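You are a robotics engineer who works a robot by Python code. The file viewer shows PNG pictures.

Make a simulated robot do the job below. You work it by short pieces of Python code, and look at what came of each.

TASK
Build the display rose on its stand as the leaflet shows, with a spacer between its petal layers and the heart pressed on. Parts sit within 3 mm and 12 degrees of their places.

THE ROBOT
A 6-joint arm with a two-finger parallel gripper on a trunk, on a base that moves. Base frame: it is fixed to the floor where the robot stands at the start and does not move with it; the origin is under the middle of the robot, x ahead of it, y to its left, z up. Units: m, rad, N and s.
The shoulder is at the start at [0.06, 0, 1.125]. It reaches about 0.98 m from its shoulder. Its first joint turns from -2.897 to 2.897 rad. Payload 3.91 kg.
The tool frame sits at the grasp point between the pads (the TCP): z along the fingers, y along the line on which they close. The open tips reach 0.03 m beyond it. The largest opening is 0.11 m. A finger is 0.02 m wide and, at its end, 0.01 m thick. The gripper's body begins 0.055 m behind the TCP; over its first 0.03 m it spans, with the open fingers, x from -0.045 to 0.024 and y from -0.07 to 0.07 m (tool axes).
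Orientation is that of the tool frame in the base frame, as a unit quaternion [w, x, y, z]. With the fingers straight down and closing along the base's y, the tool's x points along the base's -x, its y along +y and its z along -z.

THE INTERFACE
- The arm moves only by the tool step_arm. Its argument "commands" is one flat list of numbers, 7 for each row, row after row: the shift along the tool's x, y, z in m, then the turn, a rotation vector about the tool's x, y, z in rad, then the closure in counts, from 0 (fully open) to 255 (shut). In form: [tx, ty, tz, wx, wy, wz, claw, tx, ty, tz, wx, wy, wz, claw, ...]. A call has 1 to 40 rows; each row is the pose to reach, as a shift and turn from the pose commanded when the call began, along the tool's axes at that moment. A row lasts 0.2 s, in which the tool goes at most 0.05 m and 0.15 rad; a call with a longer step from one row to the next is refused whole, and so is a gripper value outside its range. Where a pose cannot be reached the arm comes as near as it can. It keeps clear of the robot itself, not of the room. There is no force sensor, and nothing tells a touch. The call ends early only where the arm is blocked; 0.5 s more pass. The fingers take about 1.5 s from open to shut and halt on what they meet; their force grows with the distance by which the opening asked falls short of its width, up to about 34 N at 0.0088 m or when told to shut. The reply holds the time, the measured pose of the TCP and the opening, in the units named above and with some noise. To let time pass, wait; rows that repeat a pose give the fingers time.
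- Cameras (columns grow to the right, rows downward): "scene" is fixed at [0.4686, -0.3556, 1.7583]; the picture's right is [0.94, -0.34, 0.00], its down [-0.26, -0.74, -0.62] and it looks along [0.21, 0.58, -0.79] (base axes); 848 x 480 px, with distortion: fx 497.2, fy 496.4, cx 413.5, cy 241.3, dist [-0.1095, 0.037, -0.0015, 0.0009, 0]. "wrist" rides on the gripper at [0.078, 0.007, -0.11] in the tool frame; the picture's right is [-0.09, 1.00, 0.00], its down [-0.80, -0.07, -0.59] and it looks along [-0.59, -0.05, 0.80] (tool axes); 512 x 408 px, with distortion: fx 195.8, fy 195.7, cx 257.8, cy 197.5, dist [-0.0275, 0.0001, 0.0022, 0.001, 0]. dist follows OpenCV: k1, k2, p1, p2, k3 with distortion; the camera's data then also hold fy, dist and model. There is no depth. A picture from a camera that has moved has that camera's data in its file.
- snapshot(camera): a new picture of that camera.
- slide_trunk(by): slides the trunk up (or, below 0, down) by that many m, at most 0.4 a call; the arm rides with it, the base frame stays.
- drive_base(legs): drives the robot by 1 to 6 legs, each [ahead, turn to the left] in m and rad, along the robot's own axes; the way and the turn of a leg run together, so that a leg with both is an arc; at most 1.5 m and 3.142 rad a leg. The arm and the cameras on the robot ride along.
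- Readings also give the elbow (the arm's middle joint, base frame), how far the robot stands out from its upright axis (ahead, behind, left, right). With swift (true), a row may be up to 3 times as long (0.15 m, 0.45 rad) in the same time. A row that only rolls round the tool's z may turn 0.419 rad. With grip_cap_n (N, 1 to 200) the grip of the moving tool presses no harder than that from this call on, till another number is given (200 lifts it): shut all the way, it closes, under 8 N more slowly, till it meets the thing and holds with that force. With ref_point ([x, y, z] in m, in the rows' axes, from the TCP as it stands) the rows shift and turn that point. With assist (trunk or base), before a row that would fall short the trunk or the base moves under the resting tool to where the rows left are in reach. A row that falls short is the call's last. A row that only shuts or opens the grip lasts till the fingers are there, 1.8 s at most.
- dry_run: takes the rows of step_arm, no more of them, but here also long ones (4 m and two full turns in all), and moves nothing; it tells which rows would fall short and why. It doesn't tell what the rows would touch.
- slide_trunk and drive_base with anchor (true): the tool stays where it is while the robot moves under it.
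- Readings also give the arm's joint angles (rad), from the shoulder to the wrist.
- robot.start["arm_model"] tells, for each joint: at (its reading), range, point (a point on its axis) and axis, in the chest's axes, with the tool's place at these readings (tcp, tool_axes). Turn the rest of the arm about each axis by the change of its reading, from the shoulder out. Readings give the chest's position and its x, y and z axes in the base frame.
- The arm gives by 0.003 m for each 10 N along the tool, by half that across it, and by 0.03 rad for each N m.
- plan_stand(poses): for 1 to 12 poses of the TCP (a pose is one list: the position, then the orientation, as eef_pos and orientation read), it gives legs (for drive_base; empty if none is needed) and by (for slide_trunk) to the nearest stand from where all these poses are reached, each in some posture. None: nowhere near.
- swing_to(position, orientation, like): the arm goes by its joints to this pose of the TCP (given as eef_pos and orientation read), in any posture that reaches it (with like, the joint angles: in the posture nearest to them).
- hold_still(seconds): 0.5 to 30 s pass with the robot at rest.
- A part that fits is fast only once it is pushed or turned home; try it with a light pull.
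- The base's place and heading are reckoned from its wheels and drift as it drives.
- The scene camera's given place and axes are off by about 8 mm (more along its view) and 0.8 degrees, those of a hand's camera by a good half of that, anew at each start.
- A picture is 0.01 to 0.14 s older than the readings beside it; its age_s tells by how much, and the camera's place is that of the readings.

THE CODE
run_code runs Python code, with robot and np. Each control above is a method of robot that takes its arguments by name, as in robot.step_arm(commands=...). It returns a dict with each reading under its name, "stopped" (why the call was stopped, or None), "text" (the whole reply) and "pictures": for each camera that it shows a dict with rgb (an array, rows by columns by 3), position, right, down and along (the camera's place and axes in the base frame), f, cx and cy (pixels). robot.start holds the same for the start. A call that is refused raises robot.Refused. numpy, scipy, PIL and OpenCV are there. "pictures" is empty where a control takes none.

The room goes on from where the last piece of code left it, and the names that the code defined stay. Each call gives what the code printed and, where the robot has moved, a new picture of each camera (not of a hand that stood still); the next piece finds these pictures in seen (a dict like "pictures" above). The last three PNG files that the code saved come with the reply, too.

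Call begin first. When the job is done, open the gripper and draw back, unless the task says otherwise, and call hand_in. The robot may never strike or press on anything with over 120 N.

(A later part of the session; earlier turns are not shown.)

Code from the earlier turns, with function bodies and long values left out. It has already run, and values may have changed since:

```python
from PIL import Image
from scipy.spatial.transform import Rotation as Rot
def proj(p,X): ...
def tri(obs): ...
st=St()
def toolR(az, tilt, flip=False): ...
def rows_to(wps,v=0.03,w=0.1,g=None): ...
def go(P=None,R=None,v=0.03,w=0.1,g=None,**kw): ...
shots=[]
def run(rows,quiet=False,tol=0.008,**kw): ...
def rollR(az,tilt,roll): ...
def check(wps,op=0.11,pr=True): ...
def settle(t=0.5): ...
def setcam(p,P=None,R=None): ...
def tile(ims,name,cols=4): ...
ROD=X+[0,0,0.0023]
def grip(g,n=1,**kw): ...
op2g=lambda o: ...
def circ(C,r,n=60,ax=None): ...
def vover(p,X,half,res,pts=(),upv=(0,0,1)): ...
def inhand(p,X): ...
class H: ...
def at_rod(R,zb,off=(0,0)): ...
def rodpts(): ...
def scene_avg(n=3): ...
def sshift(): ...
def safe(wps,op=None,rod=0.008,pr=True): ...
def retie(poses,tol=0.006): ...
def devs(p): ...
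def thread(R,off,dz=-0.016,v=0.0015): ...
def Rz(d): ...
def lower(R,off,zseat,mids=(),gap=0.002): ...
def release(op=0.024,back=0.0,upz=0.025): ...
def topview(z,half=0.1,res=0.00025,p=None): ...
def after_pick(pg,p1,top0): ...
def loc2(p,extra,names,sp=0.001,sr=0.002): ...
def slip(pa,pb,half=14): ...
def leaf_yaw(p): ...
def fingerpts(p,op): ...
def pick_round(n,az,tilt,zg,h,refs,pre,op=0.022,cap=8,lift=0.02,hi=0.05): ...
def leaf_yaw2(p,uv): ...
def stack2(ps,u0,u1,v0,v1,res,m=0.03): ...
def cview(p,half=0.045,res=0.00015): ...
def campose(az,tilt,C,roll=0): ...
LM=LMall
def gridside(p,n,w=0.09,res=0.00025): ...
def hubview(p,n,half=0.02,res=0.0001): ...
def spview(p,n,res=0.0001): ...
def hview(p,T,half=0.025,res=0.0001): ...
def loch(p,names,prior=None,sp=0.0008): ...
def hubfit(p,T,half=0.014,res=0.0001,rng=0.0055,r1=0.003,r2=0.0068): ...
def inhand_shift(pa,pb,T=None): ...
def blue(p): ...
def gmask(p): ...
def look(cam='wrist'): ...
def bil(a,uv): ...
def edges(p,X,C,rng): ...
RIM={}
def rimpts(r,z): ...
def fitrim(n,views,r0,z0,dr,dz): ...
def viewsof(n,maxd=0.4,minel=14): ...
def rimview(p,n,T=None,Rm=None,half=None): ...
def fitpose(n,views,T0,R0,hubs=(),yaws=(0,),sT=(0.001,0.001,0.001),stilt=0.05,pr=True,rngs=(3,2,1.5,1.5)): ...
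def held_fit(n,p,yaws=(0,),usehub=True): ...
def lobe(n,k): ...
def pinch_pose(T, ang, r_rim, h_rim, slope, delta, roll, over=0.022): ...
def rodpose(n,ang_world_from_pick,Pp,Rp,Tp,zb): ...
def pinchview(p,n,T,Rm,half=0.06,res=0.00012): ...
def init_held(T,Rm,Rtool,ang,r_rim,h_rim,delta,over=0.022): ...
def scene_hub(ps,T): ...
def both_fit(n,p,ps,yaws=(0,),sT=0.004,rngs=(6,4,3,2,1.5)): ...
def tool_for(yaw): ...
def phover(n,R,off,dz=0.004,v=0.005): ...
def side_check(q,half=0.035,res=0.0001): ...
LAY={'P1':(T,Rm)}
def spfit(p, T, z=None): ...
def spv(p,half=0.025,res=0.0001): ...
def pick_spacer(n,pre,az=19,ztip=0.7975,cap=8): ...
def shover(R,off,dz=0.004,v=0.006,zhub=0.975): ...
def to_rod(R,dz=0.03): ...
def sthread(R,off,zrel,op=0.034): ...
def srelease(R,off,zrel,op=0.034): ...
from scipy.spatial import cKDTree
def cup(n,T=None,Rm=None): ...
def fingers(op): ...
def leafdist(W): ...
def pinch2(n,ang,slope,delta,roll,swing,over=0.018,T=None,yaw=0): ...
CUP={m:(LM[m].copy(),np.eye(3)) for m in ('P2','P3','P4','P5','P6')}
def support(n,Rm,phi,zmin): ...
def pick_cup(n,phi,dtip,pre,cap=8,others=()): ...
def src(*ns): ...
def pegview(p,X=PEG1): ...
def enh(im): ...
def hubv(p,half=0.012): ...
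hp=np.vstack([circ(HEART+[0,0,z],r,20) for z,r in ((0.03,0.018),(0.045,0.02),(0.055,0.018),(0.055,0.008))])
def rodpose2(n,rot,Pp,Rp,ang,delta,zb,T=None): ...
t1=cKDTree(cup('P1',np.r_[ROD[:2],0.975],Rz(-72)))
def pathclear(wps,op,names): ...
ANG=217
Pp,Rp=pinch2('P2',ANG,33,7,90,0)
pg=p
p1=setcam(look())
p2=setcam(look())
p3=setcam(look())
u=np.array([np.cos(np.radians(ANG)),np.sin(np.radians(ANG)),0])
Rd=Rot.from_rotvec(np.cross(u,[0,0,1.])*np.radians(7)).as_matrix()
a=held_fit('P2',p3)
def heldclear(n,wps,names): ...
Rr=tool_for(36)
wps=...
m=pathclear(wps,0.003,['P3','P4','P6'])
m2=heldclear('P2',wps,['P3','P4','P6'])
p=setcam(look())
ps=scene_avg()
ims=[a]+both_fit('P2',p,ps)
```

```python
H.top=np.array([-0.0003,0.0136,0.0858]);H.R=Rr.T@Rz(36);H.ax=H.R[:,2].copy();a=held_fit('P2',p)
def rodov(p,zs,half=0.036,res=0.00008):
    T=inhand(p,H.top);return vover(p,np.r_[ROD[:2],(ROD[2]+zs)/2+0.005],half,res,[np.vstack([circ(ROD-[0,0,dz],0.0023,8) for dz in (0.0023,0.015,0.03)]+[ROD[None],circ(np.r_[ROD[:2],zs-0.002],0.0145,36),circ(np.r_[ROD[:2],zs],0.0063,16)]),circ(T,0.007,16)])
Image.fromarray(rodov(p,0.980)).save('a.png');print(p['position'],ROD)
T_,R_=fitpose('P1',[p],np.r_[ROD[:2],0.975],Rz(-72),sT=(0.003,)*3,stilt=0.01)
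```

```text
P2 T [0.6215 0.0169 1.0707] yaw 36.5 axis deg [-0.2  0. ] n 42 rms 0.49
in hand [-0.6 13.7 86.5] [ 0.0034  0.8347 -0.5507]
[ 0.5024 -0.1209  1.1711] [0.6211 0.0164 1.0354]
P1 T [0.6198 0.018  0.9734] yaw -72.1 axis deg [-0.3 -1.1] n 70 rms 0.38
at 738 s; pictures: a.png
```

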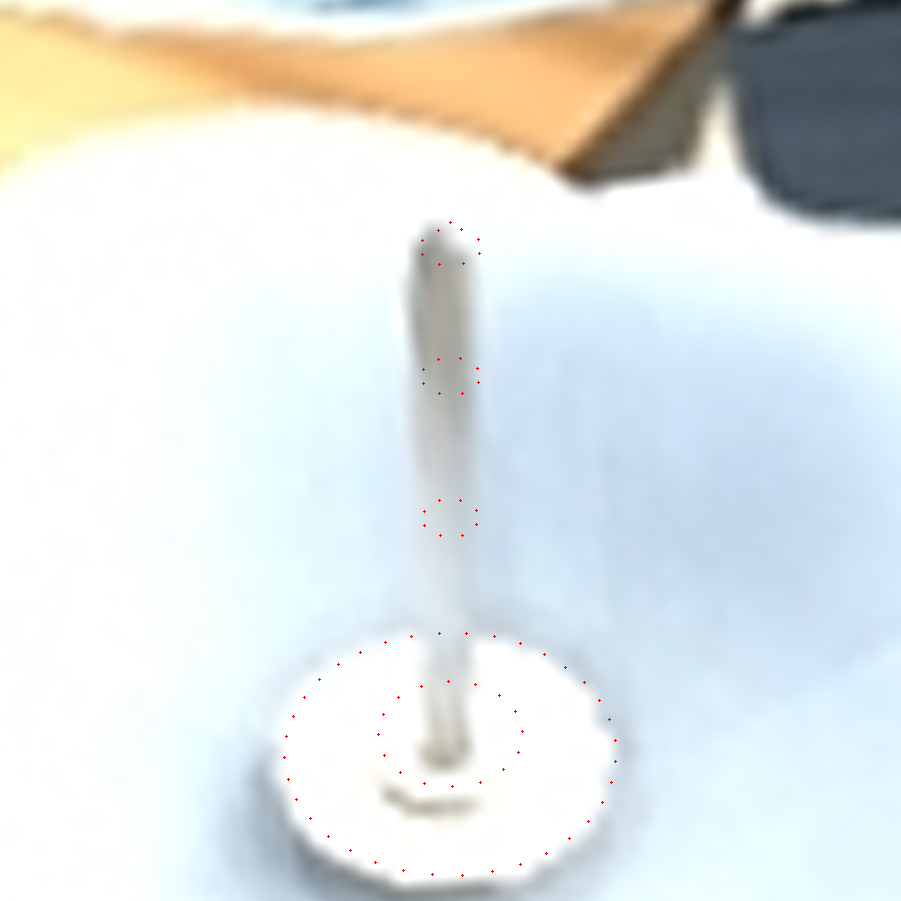

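```python
H.top=np.array([-0.0003,0.0136,0.0858]);Rr=tool_for(36);off=np.array([0.0,0.0009])
def phover2(n,R,off,zs,dz=0.004,v=0.005):
    go(at_rod(R,ROD[2]+dz,off),R,v=v,quiet=True);settle(1.0);p=setcam(look());devs(p);ps=scene_avg()
    T=inhand(p,H.top);X,X2,r=scene_hub(ps,T);C=np.r_[ROD[:2],T[2]];print('scene hub - rod mm',((X-C)*1000).round(1),((X2-C)*1000).round(1))
    Xw=hubfit(p,T,rng=0.003)[0];Xt,e=tri([(p,proj(p,Xw)[0]),(ps,proj(ps,X2)[0])]);print('wrist hub - rod',((Xw-C)*1000).round(1),'tri - rod',((Xt-C)*1000).round(1),e)
    a=vover(p,np.r_[ROD[:2],(ROD[2]+zs)/2+0.008],0.045,0.00012,[np.vstack([circ(ROD-[0,0,dz],0.0023,8) for dz in (0.015,0.03)]+[circ(np.r_[ROD[:2],zs-0.002],0.0145,36),circ(np.r_[ROD[:2],zs],0.0063,16)]),np.vstack([circ(C,0.007,16),C[None]])])
    b=vover(ps,C,0.0225,0.00006,[np.vstack([circ(C,0.007,24),C[None]])]);m=min(len(a),len(b));tile([a[:m,:m],b[:m,:m]],'a.png',2)
    return p,ps
p,ps=phover2('P2',Rr,off,0.980)
```

```text
dev fk [ 0.5 -0.3 -0.8] read [-0.1  0.9 -1.8]
scene hub - rod mm [-0.9  0.1  0. ] [-0.8  0.6  0. ]
wrist hub - rod [-0.   0.8  0. ] tri - rod [-0.8  0.1  0.6] [0.0002, 0.0002]
at 741 s; pictures: scene, wrist, a.png
```

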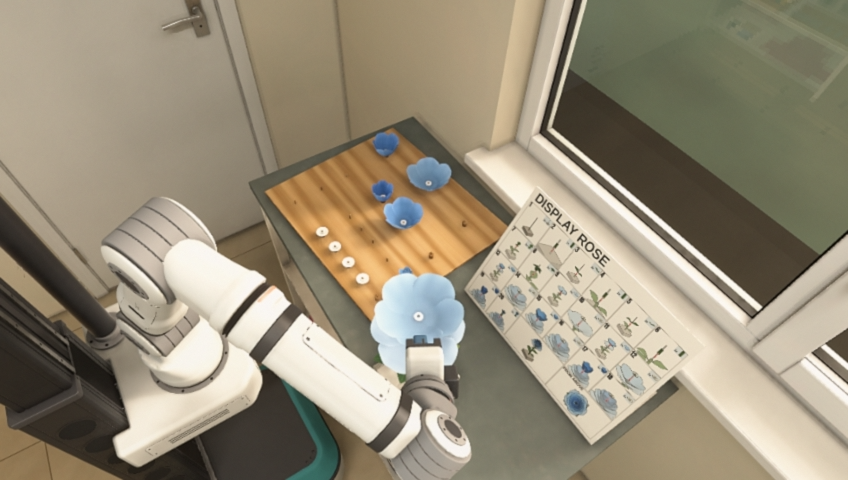

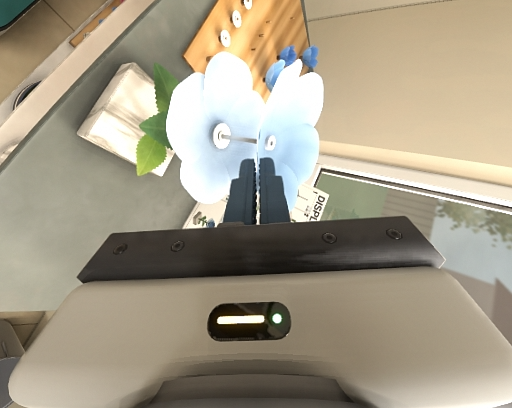

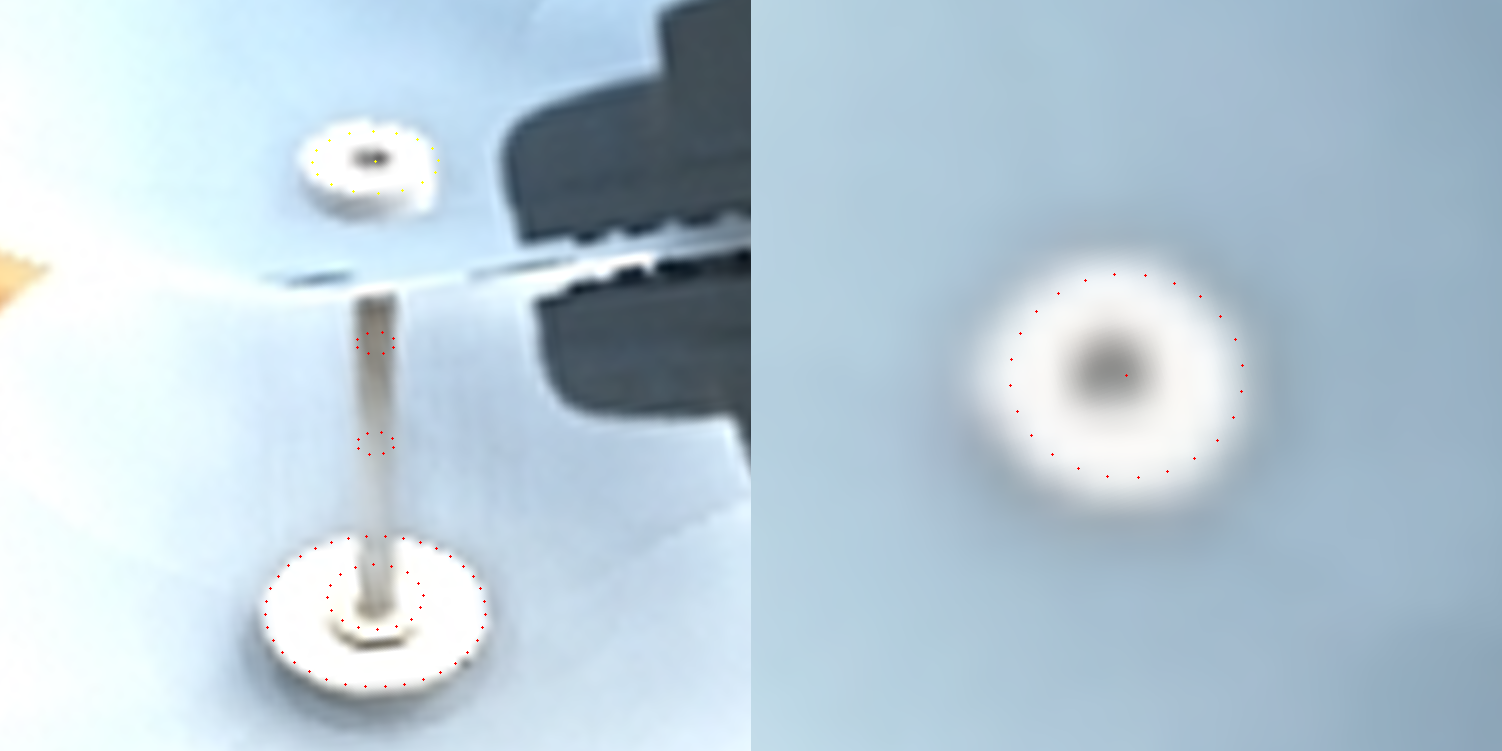

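```python
off=np.array([0.0007,0.0007])
def pthread(n,R,off,z0=0.002,z1=-0.009):
    go(at_rod(R,ROD[2]+z0,off),R,v=0.002,quiet=True);settle();pa=setcam(look())
    go(at_rod(R,ROD[2]+z1,off),v=0.001,quiet=True);settle();pb=setcam(look());devs(pb);print(sshift(),st.last['opening'])
    ps=scene_avg();C=np.r_[ROD[:2],inhand(pb,H.top)[2]]
    tile([vover(q,inhand(q,H.top),0.03,0.0001,[circ(inhand(q,H.top),0.007,16)])[:600,:600] for q in (pa,pb)]+[vover(ps,C,0.024,0.00008,[circ(C,0.007,24)])[:600,:600]],'a.png',3);return pb
pb=pthread('P2',Rr,off)
```

```text
dev fk [ 0.9 -0.9 -0.5] read [ 0.6 -0.8 -1.5]
[None, None, None] 0.0025
at 745 s; pictures: scene, wrist, a.png
```

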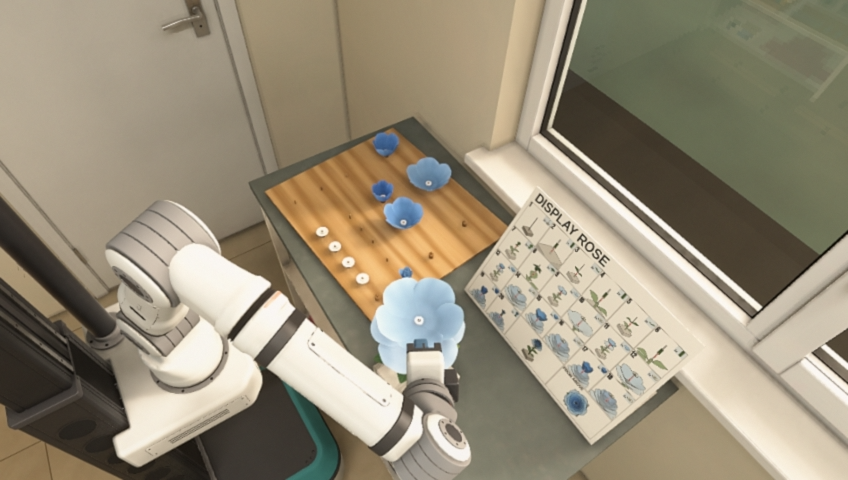

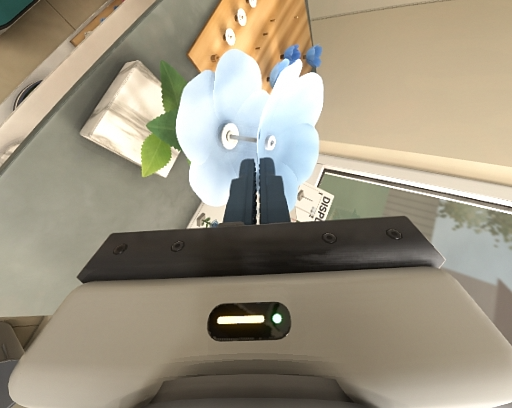

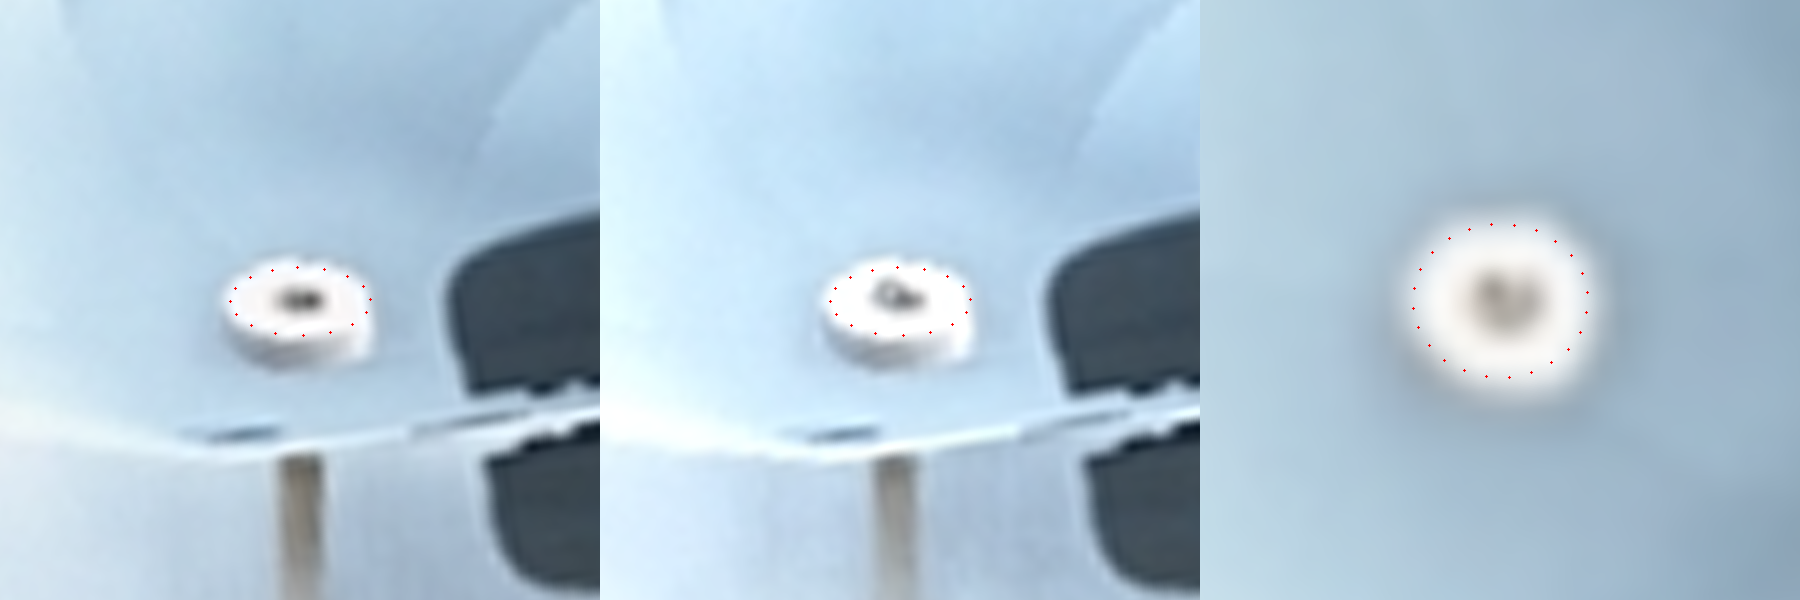

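```python
off=np.array([0.0003,0.0010]);ims=[]
for z in (1.005,0.990,0.983):
    go(at_rod(Rr,z,off),v=0.003,quiet=True);settle();pb=setcam(look());devs(pb);ims.append(vover(pb,inhand(pb,H.top*0.6),0.06,0.0002,[circ(inhand(pb,H.top),0.007,16),rodpts()])[:600,:600])
tile(ims,'a.png',3)
```

```text
dev fk [ 0.2 -0.8 -0.2] read [-0.6 -0.9 -0.1]
dev fk [ 0.3 -0.1 -0.4] read [ 0.3 -0.2 -0.6]
dev fk [ 0.4 -0.3 -0.1] read [ 1.  -0.  -0.9]
at 751 s; pictures: scene, wrist, a.png
```

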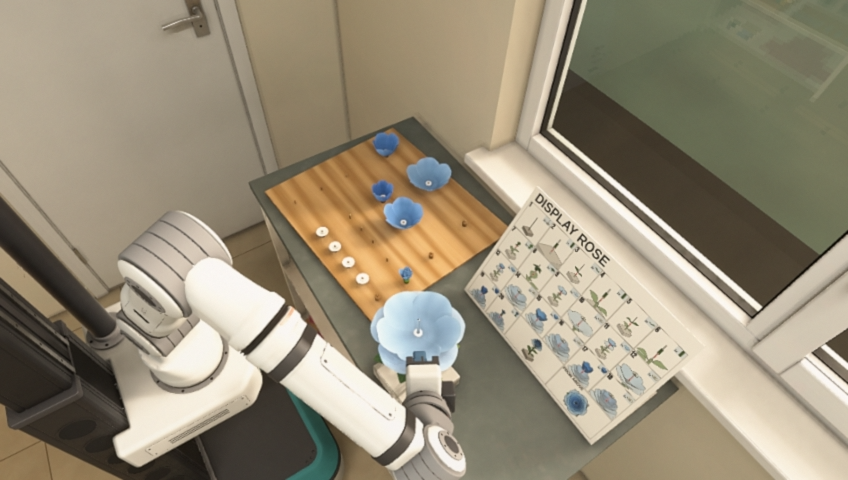

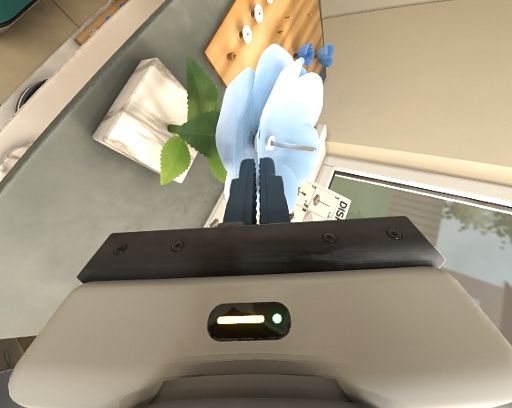

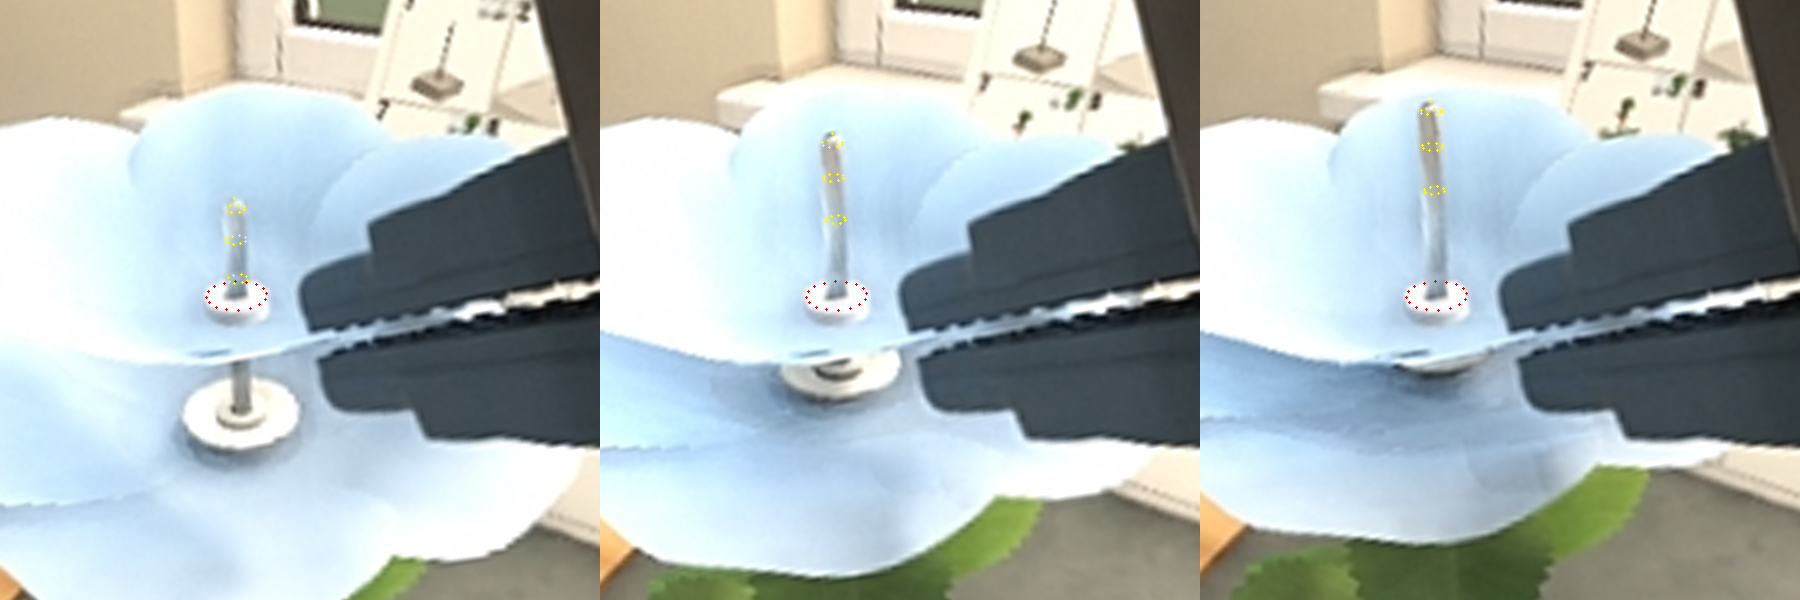

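```python
for z,op in ((0.983,0.009),(0.9815,0.009),(0.9815,0.012)):
    W=at_rod(Rr,z,off)+fingers(op)@Rr.T;print(z,op,t1.query(W)[0].min().round(4))
def pv(pb): return vover(pb,np.r_[ROD[:2],0.995]-pb['tR'][:,2]*0.02,0.07,0.0002,[rodpts()])[:700,:700]
go(at_rod(Rr,0.9815,off),v=0.0015,quiet=True);settle()
grip(op2g(0.009));settle(0.8);pc=setcam(look());print(st.last['opening'])
a=held_fit('P2',pc)
safe([(st.P-Rr[:,2]*0.045,Rr)])
go(st.P-Rr[:,2]*0.024,v=0.002,quiet=True);go(st.P-Rr[:,2]*0.02+[0,0,0.005],v=0.005,quiet=True);settle();pd=setcam(look())
tile([pv(pc),pv(pd)],'a.png',2)
```

```text
0.983 0.009 0.0086
0.9815 0.009 0.0073
0.9815 0.012 0.0059
0.0093
P2 T [0.6216 0.0173 0.9845] yaw 37.6 axis deg [4.  0.9] n 21 rms 0.62
in hand [-0.6 11.5 87.2] [-0.0575  0.8529 -0.5189]
{'body_rod': 0.136, 'body_z': 1.017, 'fing_rod': 0.061, 'fing_z': 1.002, 'arm_rod': 0.217, 'dq': np.float64(0.06), 'err': np.float64(0.0), 'j6': np.float64(1.69)} [ 1.16  0.52  0.    1.54  0.76  1.74 -0.75]
at 758 s; pictures: scene, wrist, a.png
```

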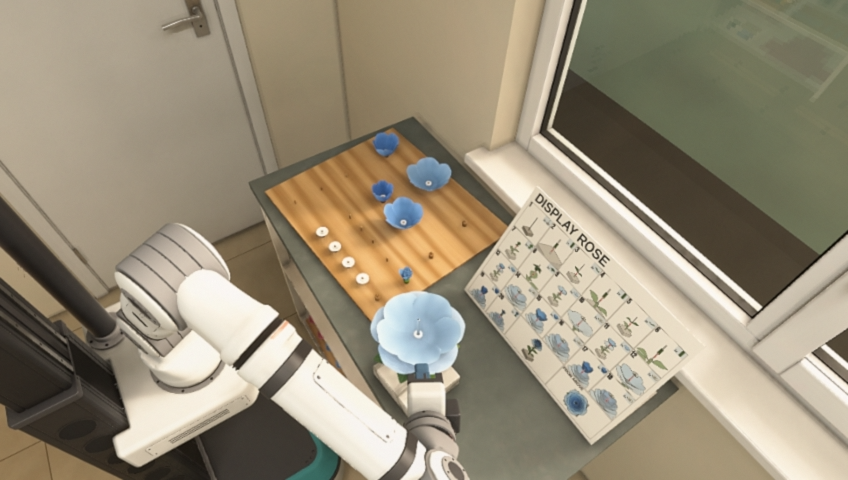

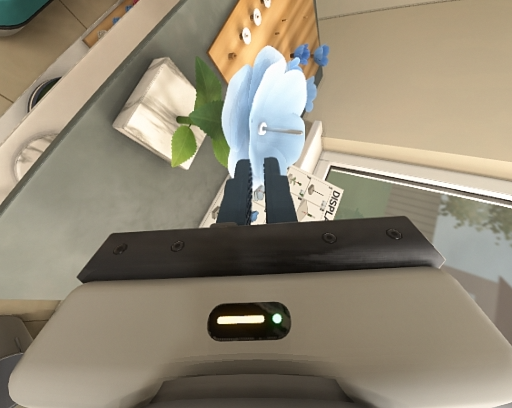

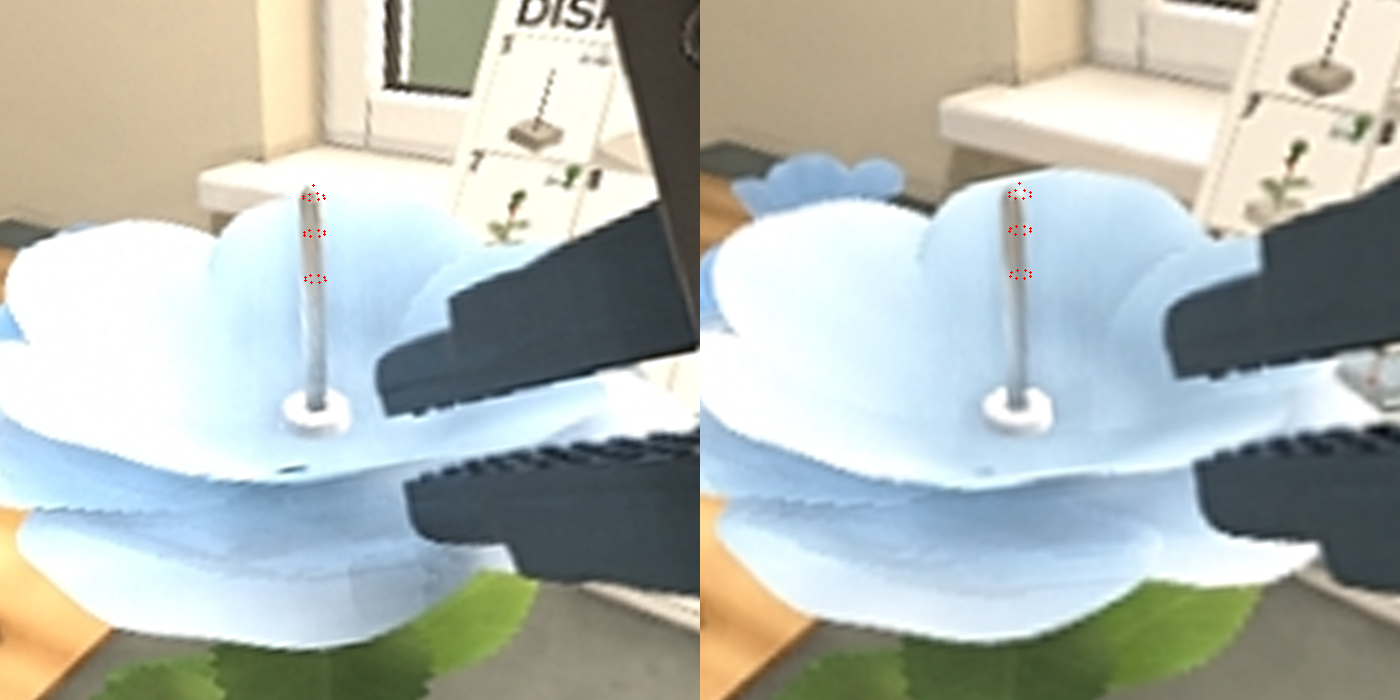

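```python
LAY['P2']=(np.r_[ROD[:2],0.985],Rz(36))
wps=[(st.P-Rr[:,2]*0.015+[0,0,0.02],Rr),(st.P+[0,0,0.09],Rr),([0.60,-0.02,1.15],rollR(73,25,45)),([0.60,0.03,1.14],toolR(73,0))]
safe(wps);pathclear(wps,0.01,[])
run(rows_to(wps,0.02,0.08),quiet=True);grip(op2g(0.04));settle(0.8);pw=setcam(look());devs(pw)
wps=[([0.60,0.2,1.12],toolR(40,0))];safe(wps);run(rows_to(wps,0.025,0.08),quiet=True);settle(0.8);ps=scene_avg();print(sshift())
T,Rm=fitpose('P2',[ps,pw],*LAY['P2'],yaws=np.arange(-10,11,2),sT=(0.0005,0.0005,0.002));LAY['P2']=(T,Rm)
T1_,R1_=fitpose('P1',[ps,pw],*LAY['P1'],yaws=np.arange(-10,11,2),sT=(0.0005,0.0005,0.002))
tile([rimview(q,'P2',T,Rm,0.11) for q in (pw,ps)]+[rimview(q,'P1',T1_,R1_,0.11) for q in (pw,ps)],'a.png',4)
```

```text
{'body_rod': 0.16, 'body_z': 1.048, 'fing_rod': 0.075, 'fing_z': 1.033, 'arm_rod': 0.246, 'dq': np.float64(0.07), 'err': np.float64(0.0), 'j6': np.float64(1.41)} [ 0.63  0.1   0.    1.63 -0.    1.41 -1.66]
{'heart': 0.334, 'rose': 0.036, 'leaf': 0.331}
dev fk [ 1.1 -0.5  0.2] read [ 0.6  1.6 -0.3]
{'body_rod': 0.155, 'body_z': 1.175, 'fing_rod': 0.074, 'fing_z': 1.09, 'arm_rod': 0.25, 'dq': np.float64(0.16), 'err': np.float64(0.0), 'j6': np.float64(1.35)} [ 0.24  0.02  0.    1.78 -0.    1.35 -0.7 ]
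[(0.79, [0.06, 1.96]), (1.0, [0.11, 0.02]), (0.99, [-0.16, 0.13])]
P2 T [0.6212 0.0159 0.9831] yaw 36.6 axis deg [-2.9 -1.1] n 51 rms 0.51
P1 T [0.6198 0.0174 0.9753] yaw -72.4 axis deg [-2.7 -1.4] n 137 rms 0.53
at 769 s; pictures: scene, wrist, a.png
```

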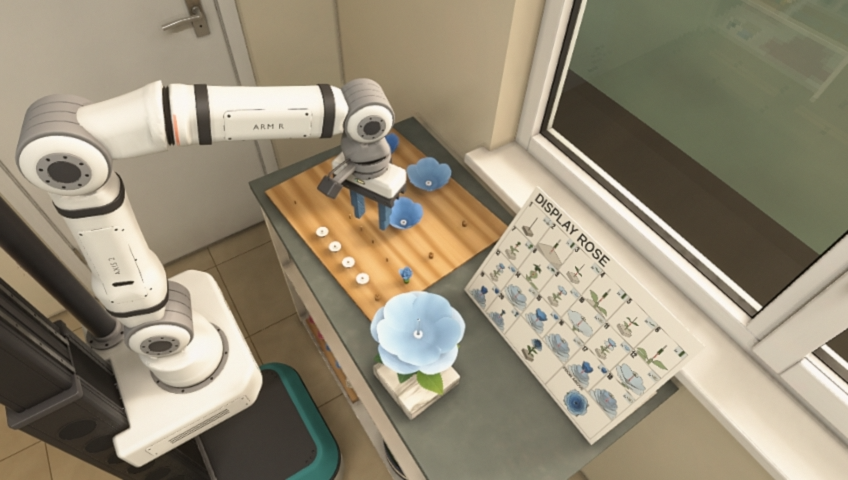

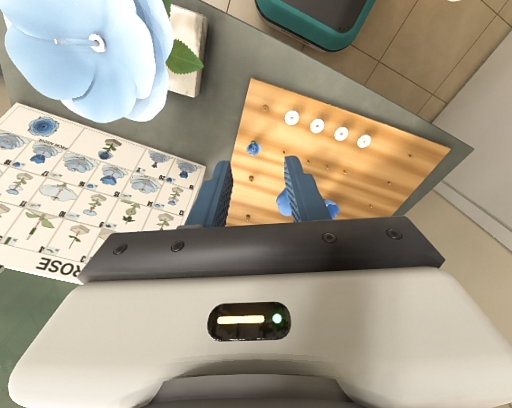

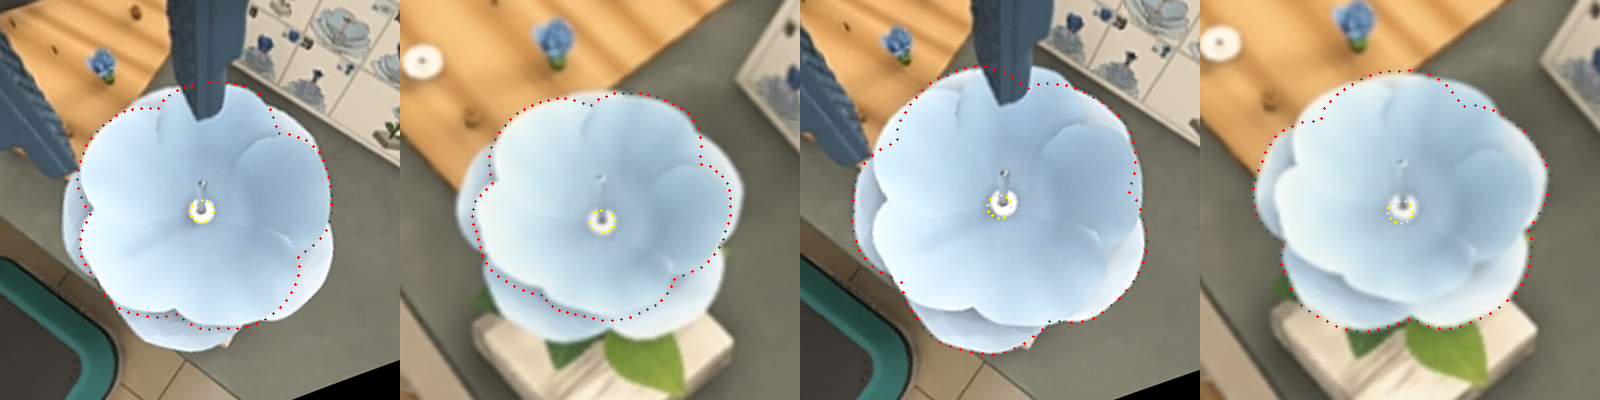

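```python
pw2=setcam(look());devs(pw2)
def rv2(q,items,half=0.1,n=350):
    return vover(q,np.r_[ROD[:2],0.995],half,half/n,[RIM[m]@R_.T+T_ for m,(T_,R_) in items]+[rodpts()])[:2*n,:2*n]
it=[('P1',LAY['P1']),('P2',(np.r_[ROD[:2],0.9848],Rz(36.6)))]
tile([rv2(q,it) for q in (ps,pw,pw2,pd)],'a.png',2)
for q in (ps,pw): print(hubfit(q,np.r_[ROD[:2],0.985],rng=0.003))
```

```text
dev fk [ 0.8 -0.7 -0.1] read [ 1.  -0.6 -0.3]
(array([0.6212, 0.0163, 0.985 ]), 0.32830186940970985)
(array([0.6215, 0.0164, 0.985 ]), 0.39142782198402454)
at 769 s; pictures: a.png
```

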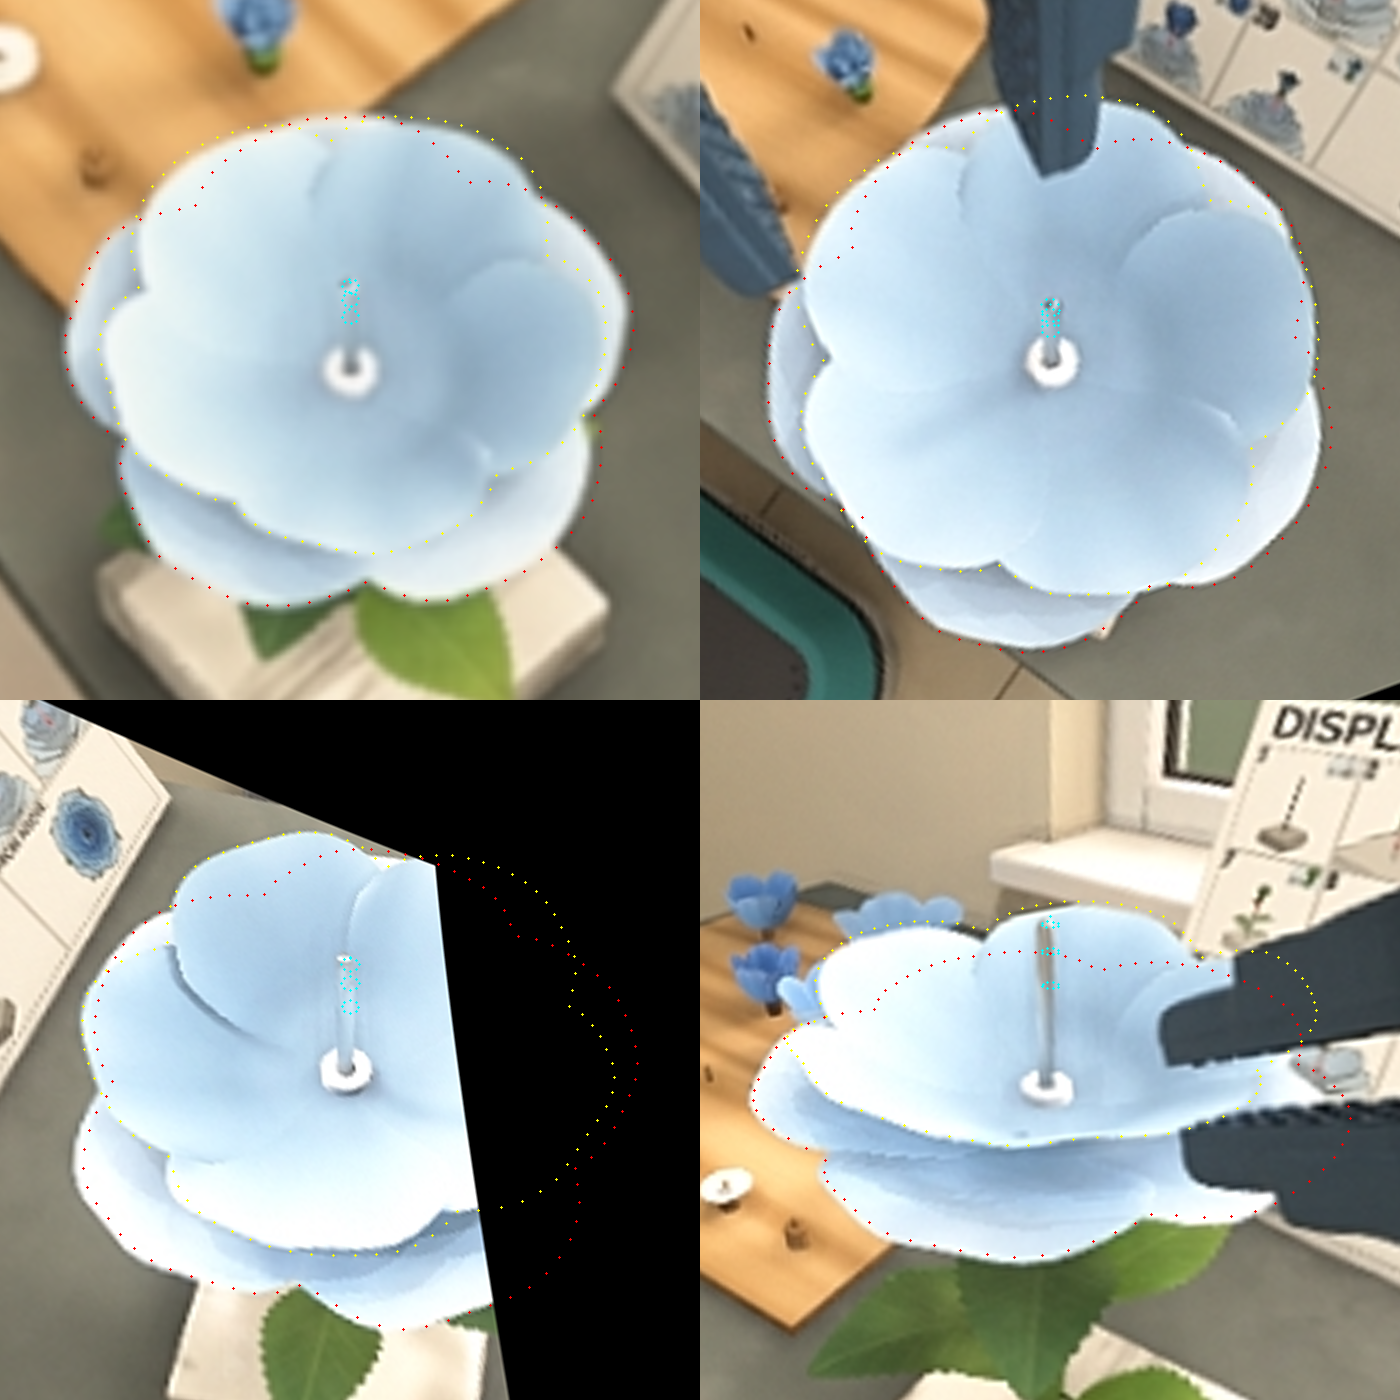

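```python
LAY['P2']=(np.r_[ROD[:2],0.9848],Rz(36.6));LAY['P1']=(np.r_[ROD[:2],0.975],Rz(-72.2))
LMall=dict(LM);LM.pop('P5')
p2=pick_spacer('s2',[([0.59,0.26,1.0],toolR(19,0))],ztip=0.798)
```

```text
{'body_rod': 0.172, 'body_z': 0.883, 'fing_rod': 0.165, 'fing_z': 0.798, 'arm_rod': 0.201, 'dq': np.float64(0.11), 'err': np.float64(0.0), 'j6': np.float64(0.54)} [ 0.06  0.37  0.    2.22 -0.    0.54 -0.15]
loc ['s2', 's3', 's4', 's5'] [ 0.7  1.1 -0.2  0.6  0.1 -0.9] rms 0.07
dev fk [0.3 0.3 0.4] read [-0.5 -0.  -1.1]
loc ['s2', 's4'] [ 0.3  0.2 -0.2  0.3  0.1 -0.8] rms 0.07
dev fk [-0.2 -0.4  0.4] read [-0.4 -0.1 -0.8]
[-0.5  0.5 23.1]
0.0291
0.0291
at 782 s; pictures: scene, wrist, b.png
```

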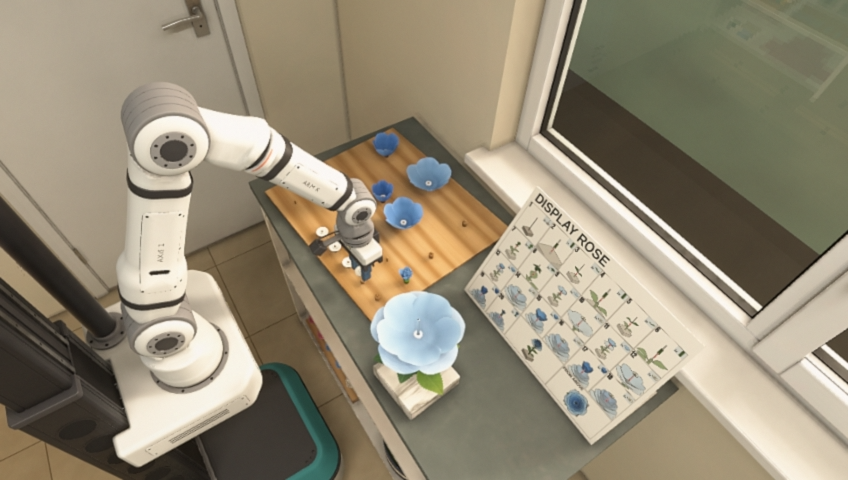

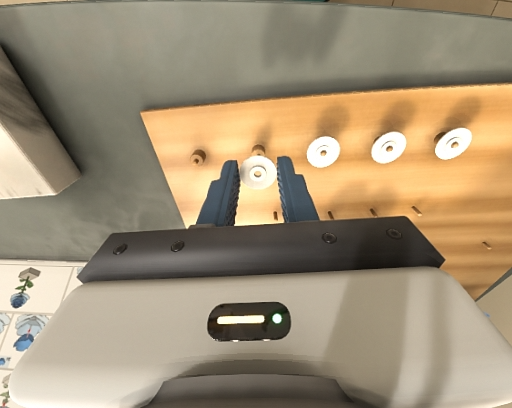

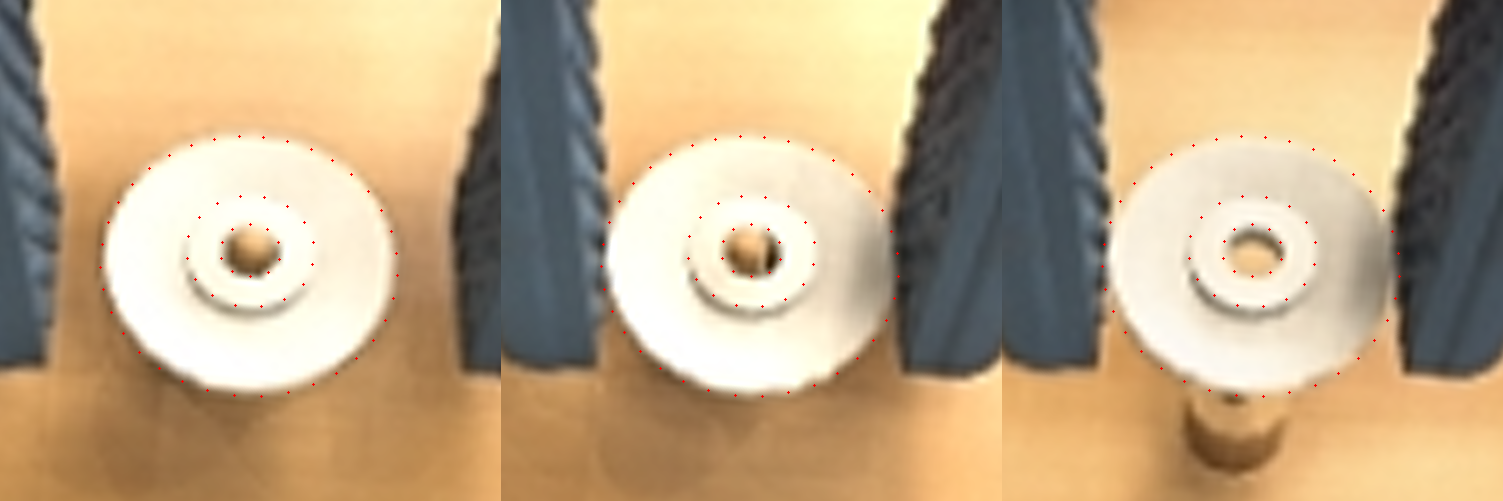

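```python
Rr=toolR(88,0);off=np.array([0.0003,0.0]);to_rod(Rr);p,ps=shover(Rr,off,zhub=0.985)
```

```text
{'body_rod': 0.113, 'body_z': 0.945, 'fing_rod': 0.028, 'fing_z': 0.86, 'arm_rod': 0.203, 'dq': np.float64(0.15), 'err': np.float64(0.0), 'j6': np.float64(0.71)} [ 0.64  0.17  0.    1.67 -0.    1.3  -1.94]
dev fk [ 0.4 -0.2 -0.2] read [-0.2  1.2 -1.3]
at 788 s; pictures: scene, wrist, a.png
```

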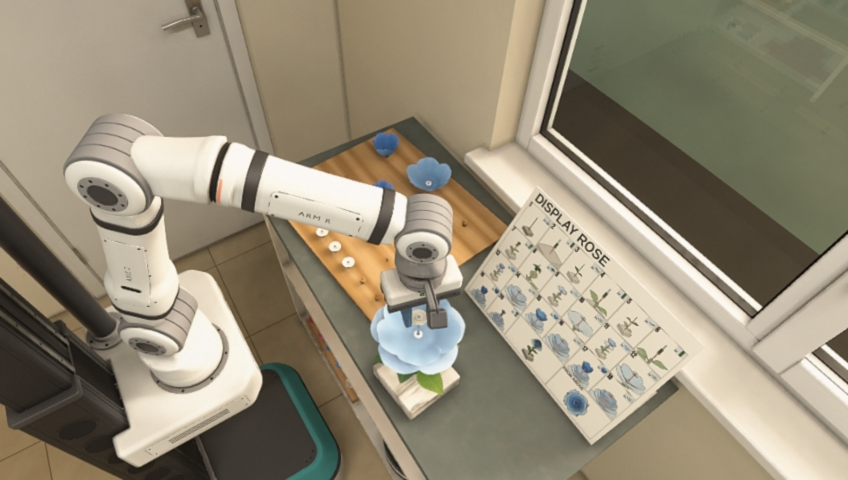

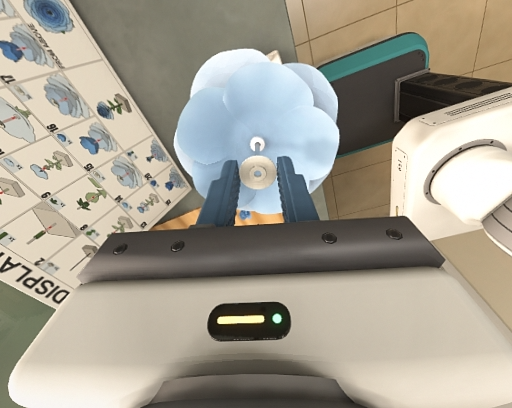

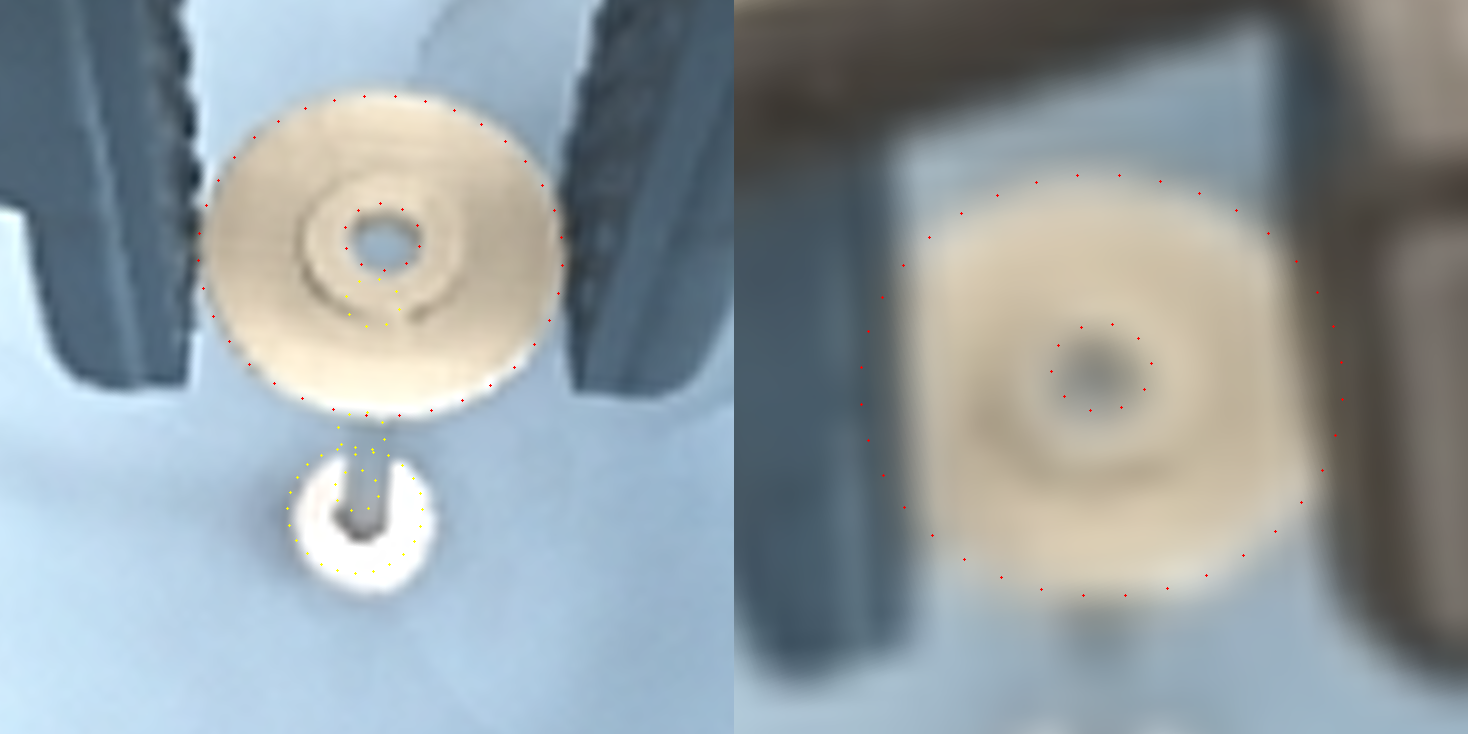

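```python
off=np.array([0.0009,-0.0001]);pa=sthread(Rr,off,0.99);Image.fromarray(spv(pa)).save('a.png')
def fing_clear(n,P,R,op):
    # height of the finger points above the layer's model surface
    T,Rm=LAY[n];Y=cup(n,T,Rm);W=P+fingers(op)@R.T;return cKDTree(Y).query(W)[0].min()
for z in (0.988,0.990,0.992): print(z,fing_clear('P2',at_rod(Rr,z,off),Rr,0.034))
```

```text
[(0.82, [0.01, 1.59]), (1.0, [0.11, 0.03]), (0.99, [-0.14, 0.1])] 0.0291
0.988 0.0003578468290624051
0.99 0.0008187343916343375
0.992 0.00233991754955795
at 792 s; pictures: scene, wrist, a.png
```

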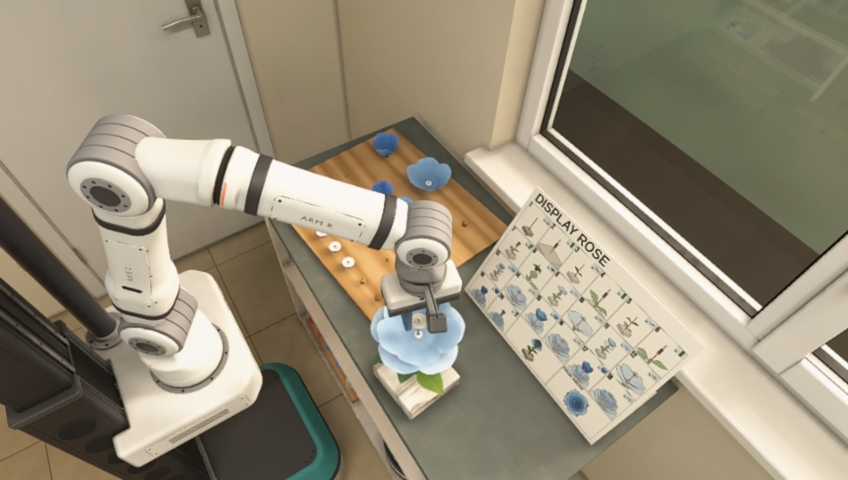

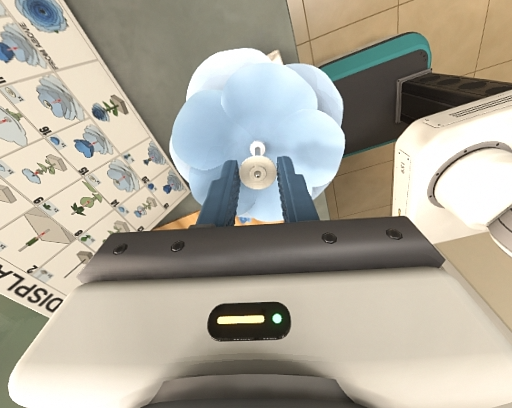

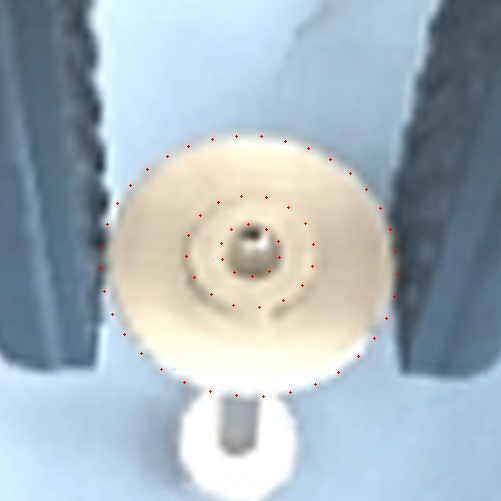

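```python
off=np.array([0.0006,-0.0001]);ims=srelease(Rr,off,0.9912);tile(ims,'a.png',3);pd=shots[-1]
```

```text
dev fk [ 0.5  0.7 -0.9] read [ 0.6  1.8 -1.7]
at 800 s; pictures: scene, wrist, a.png
```

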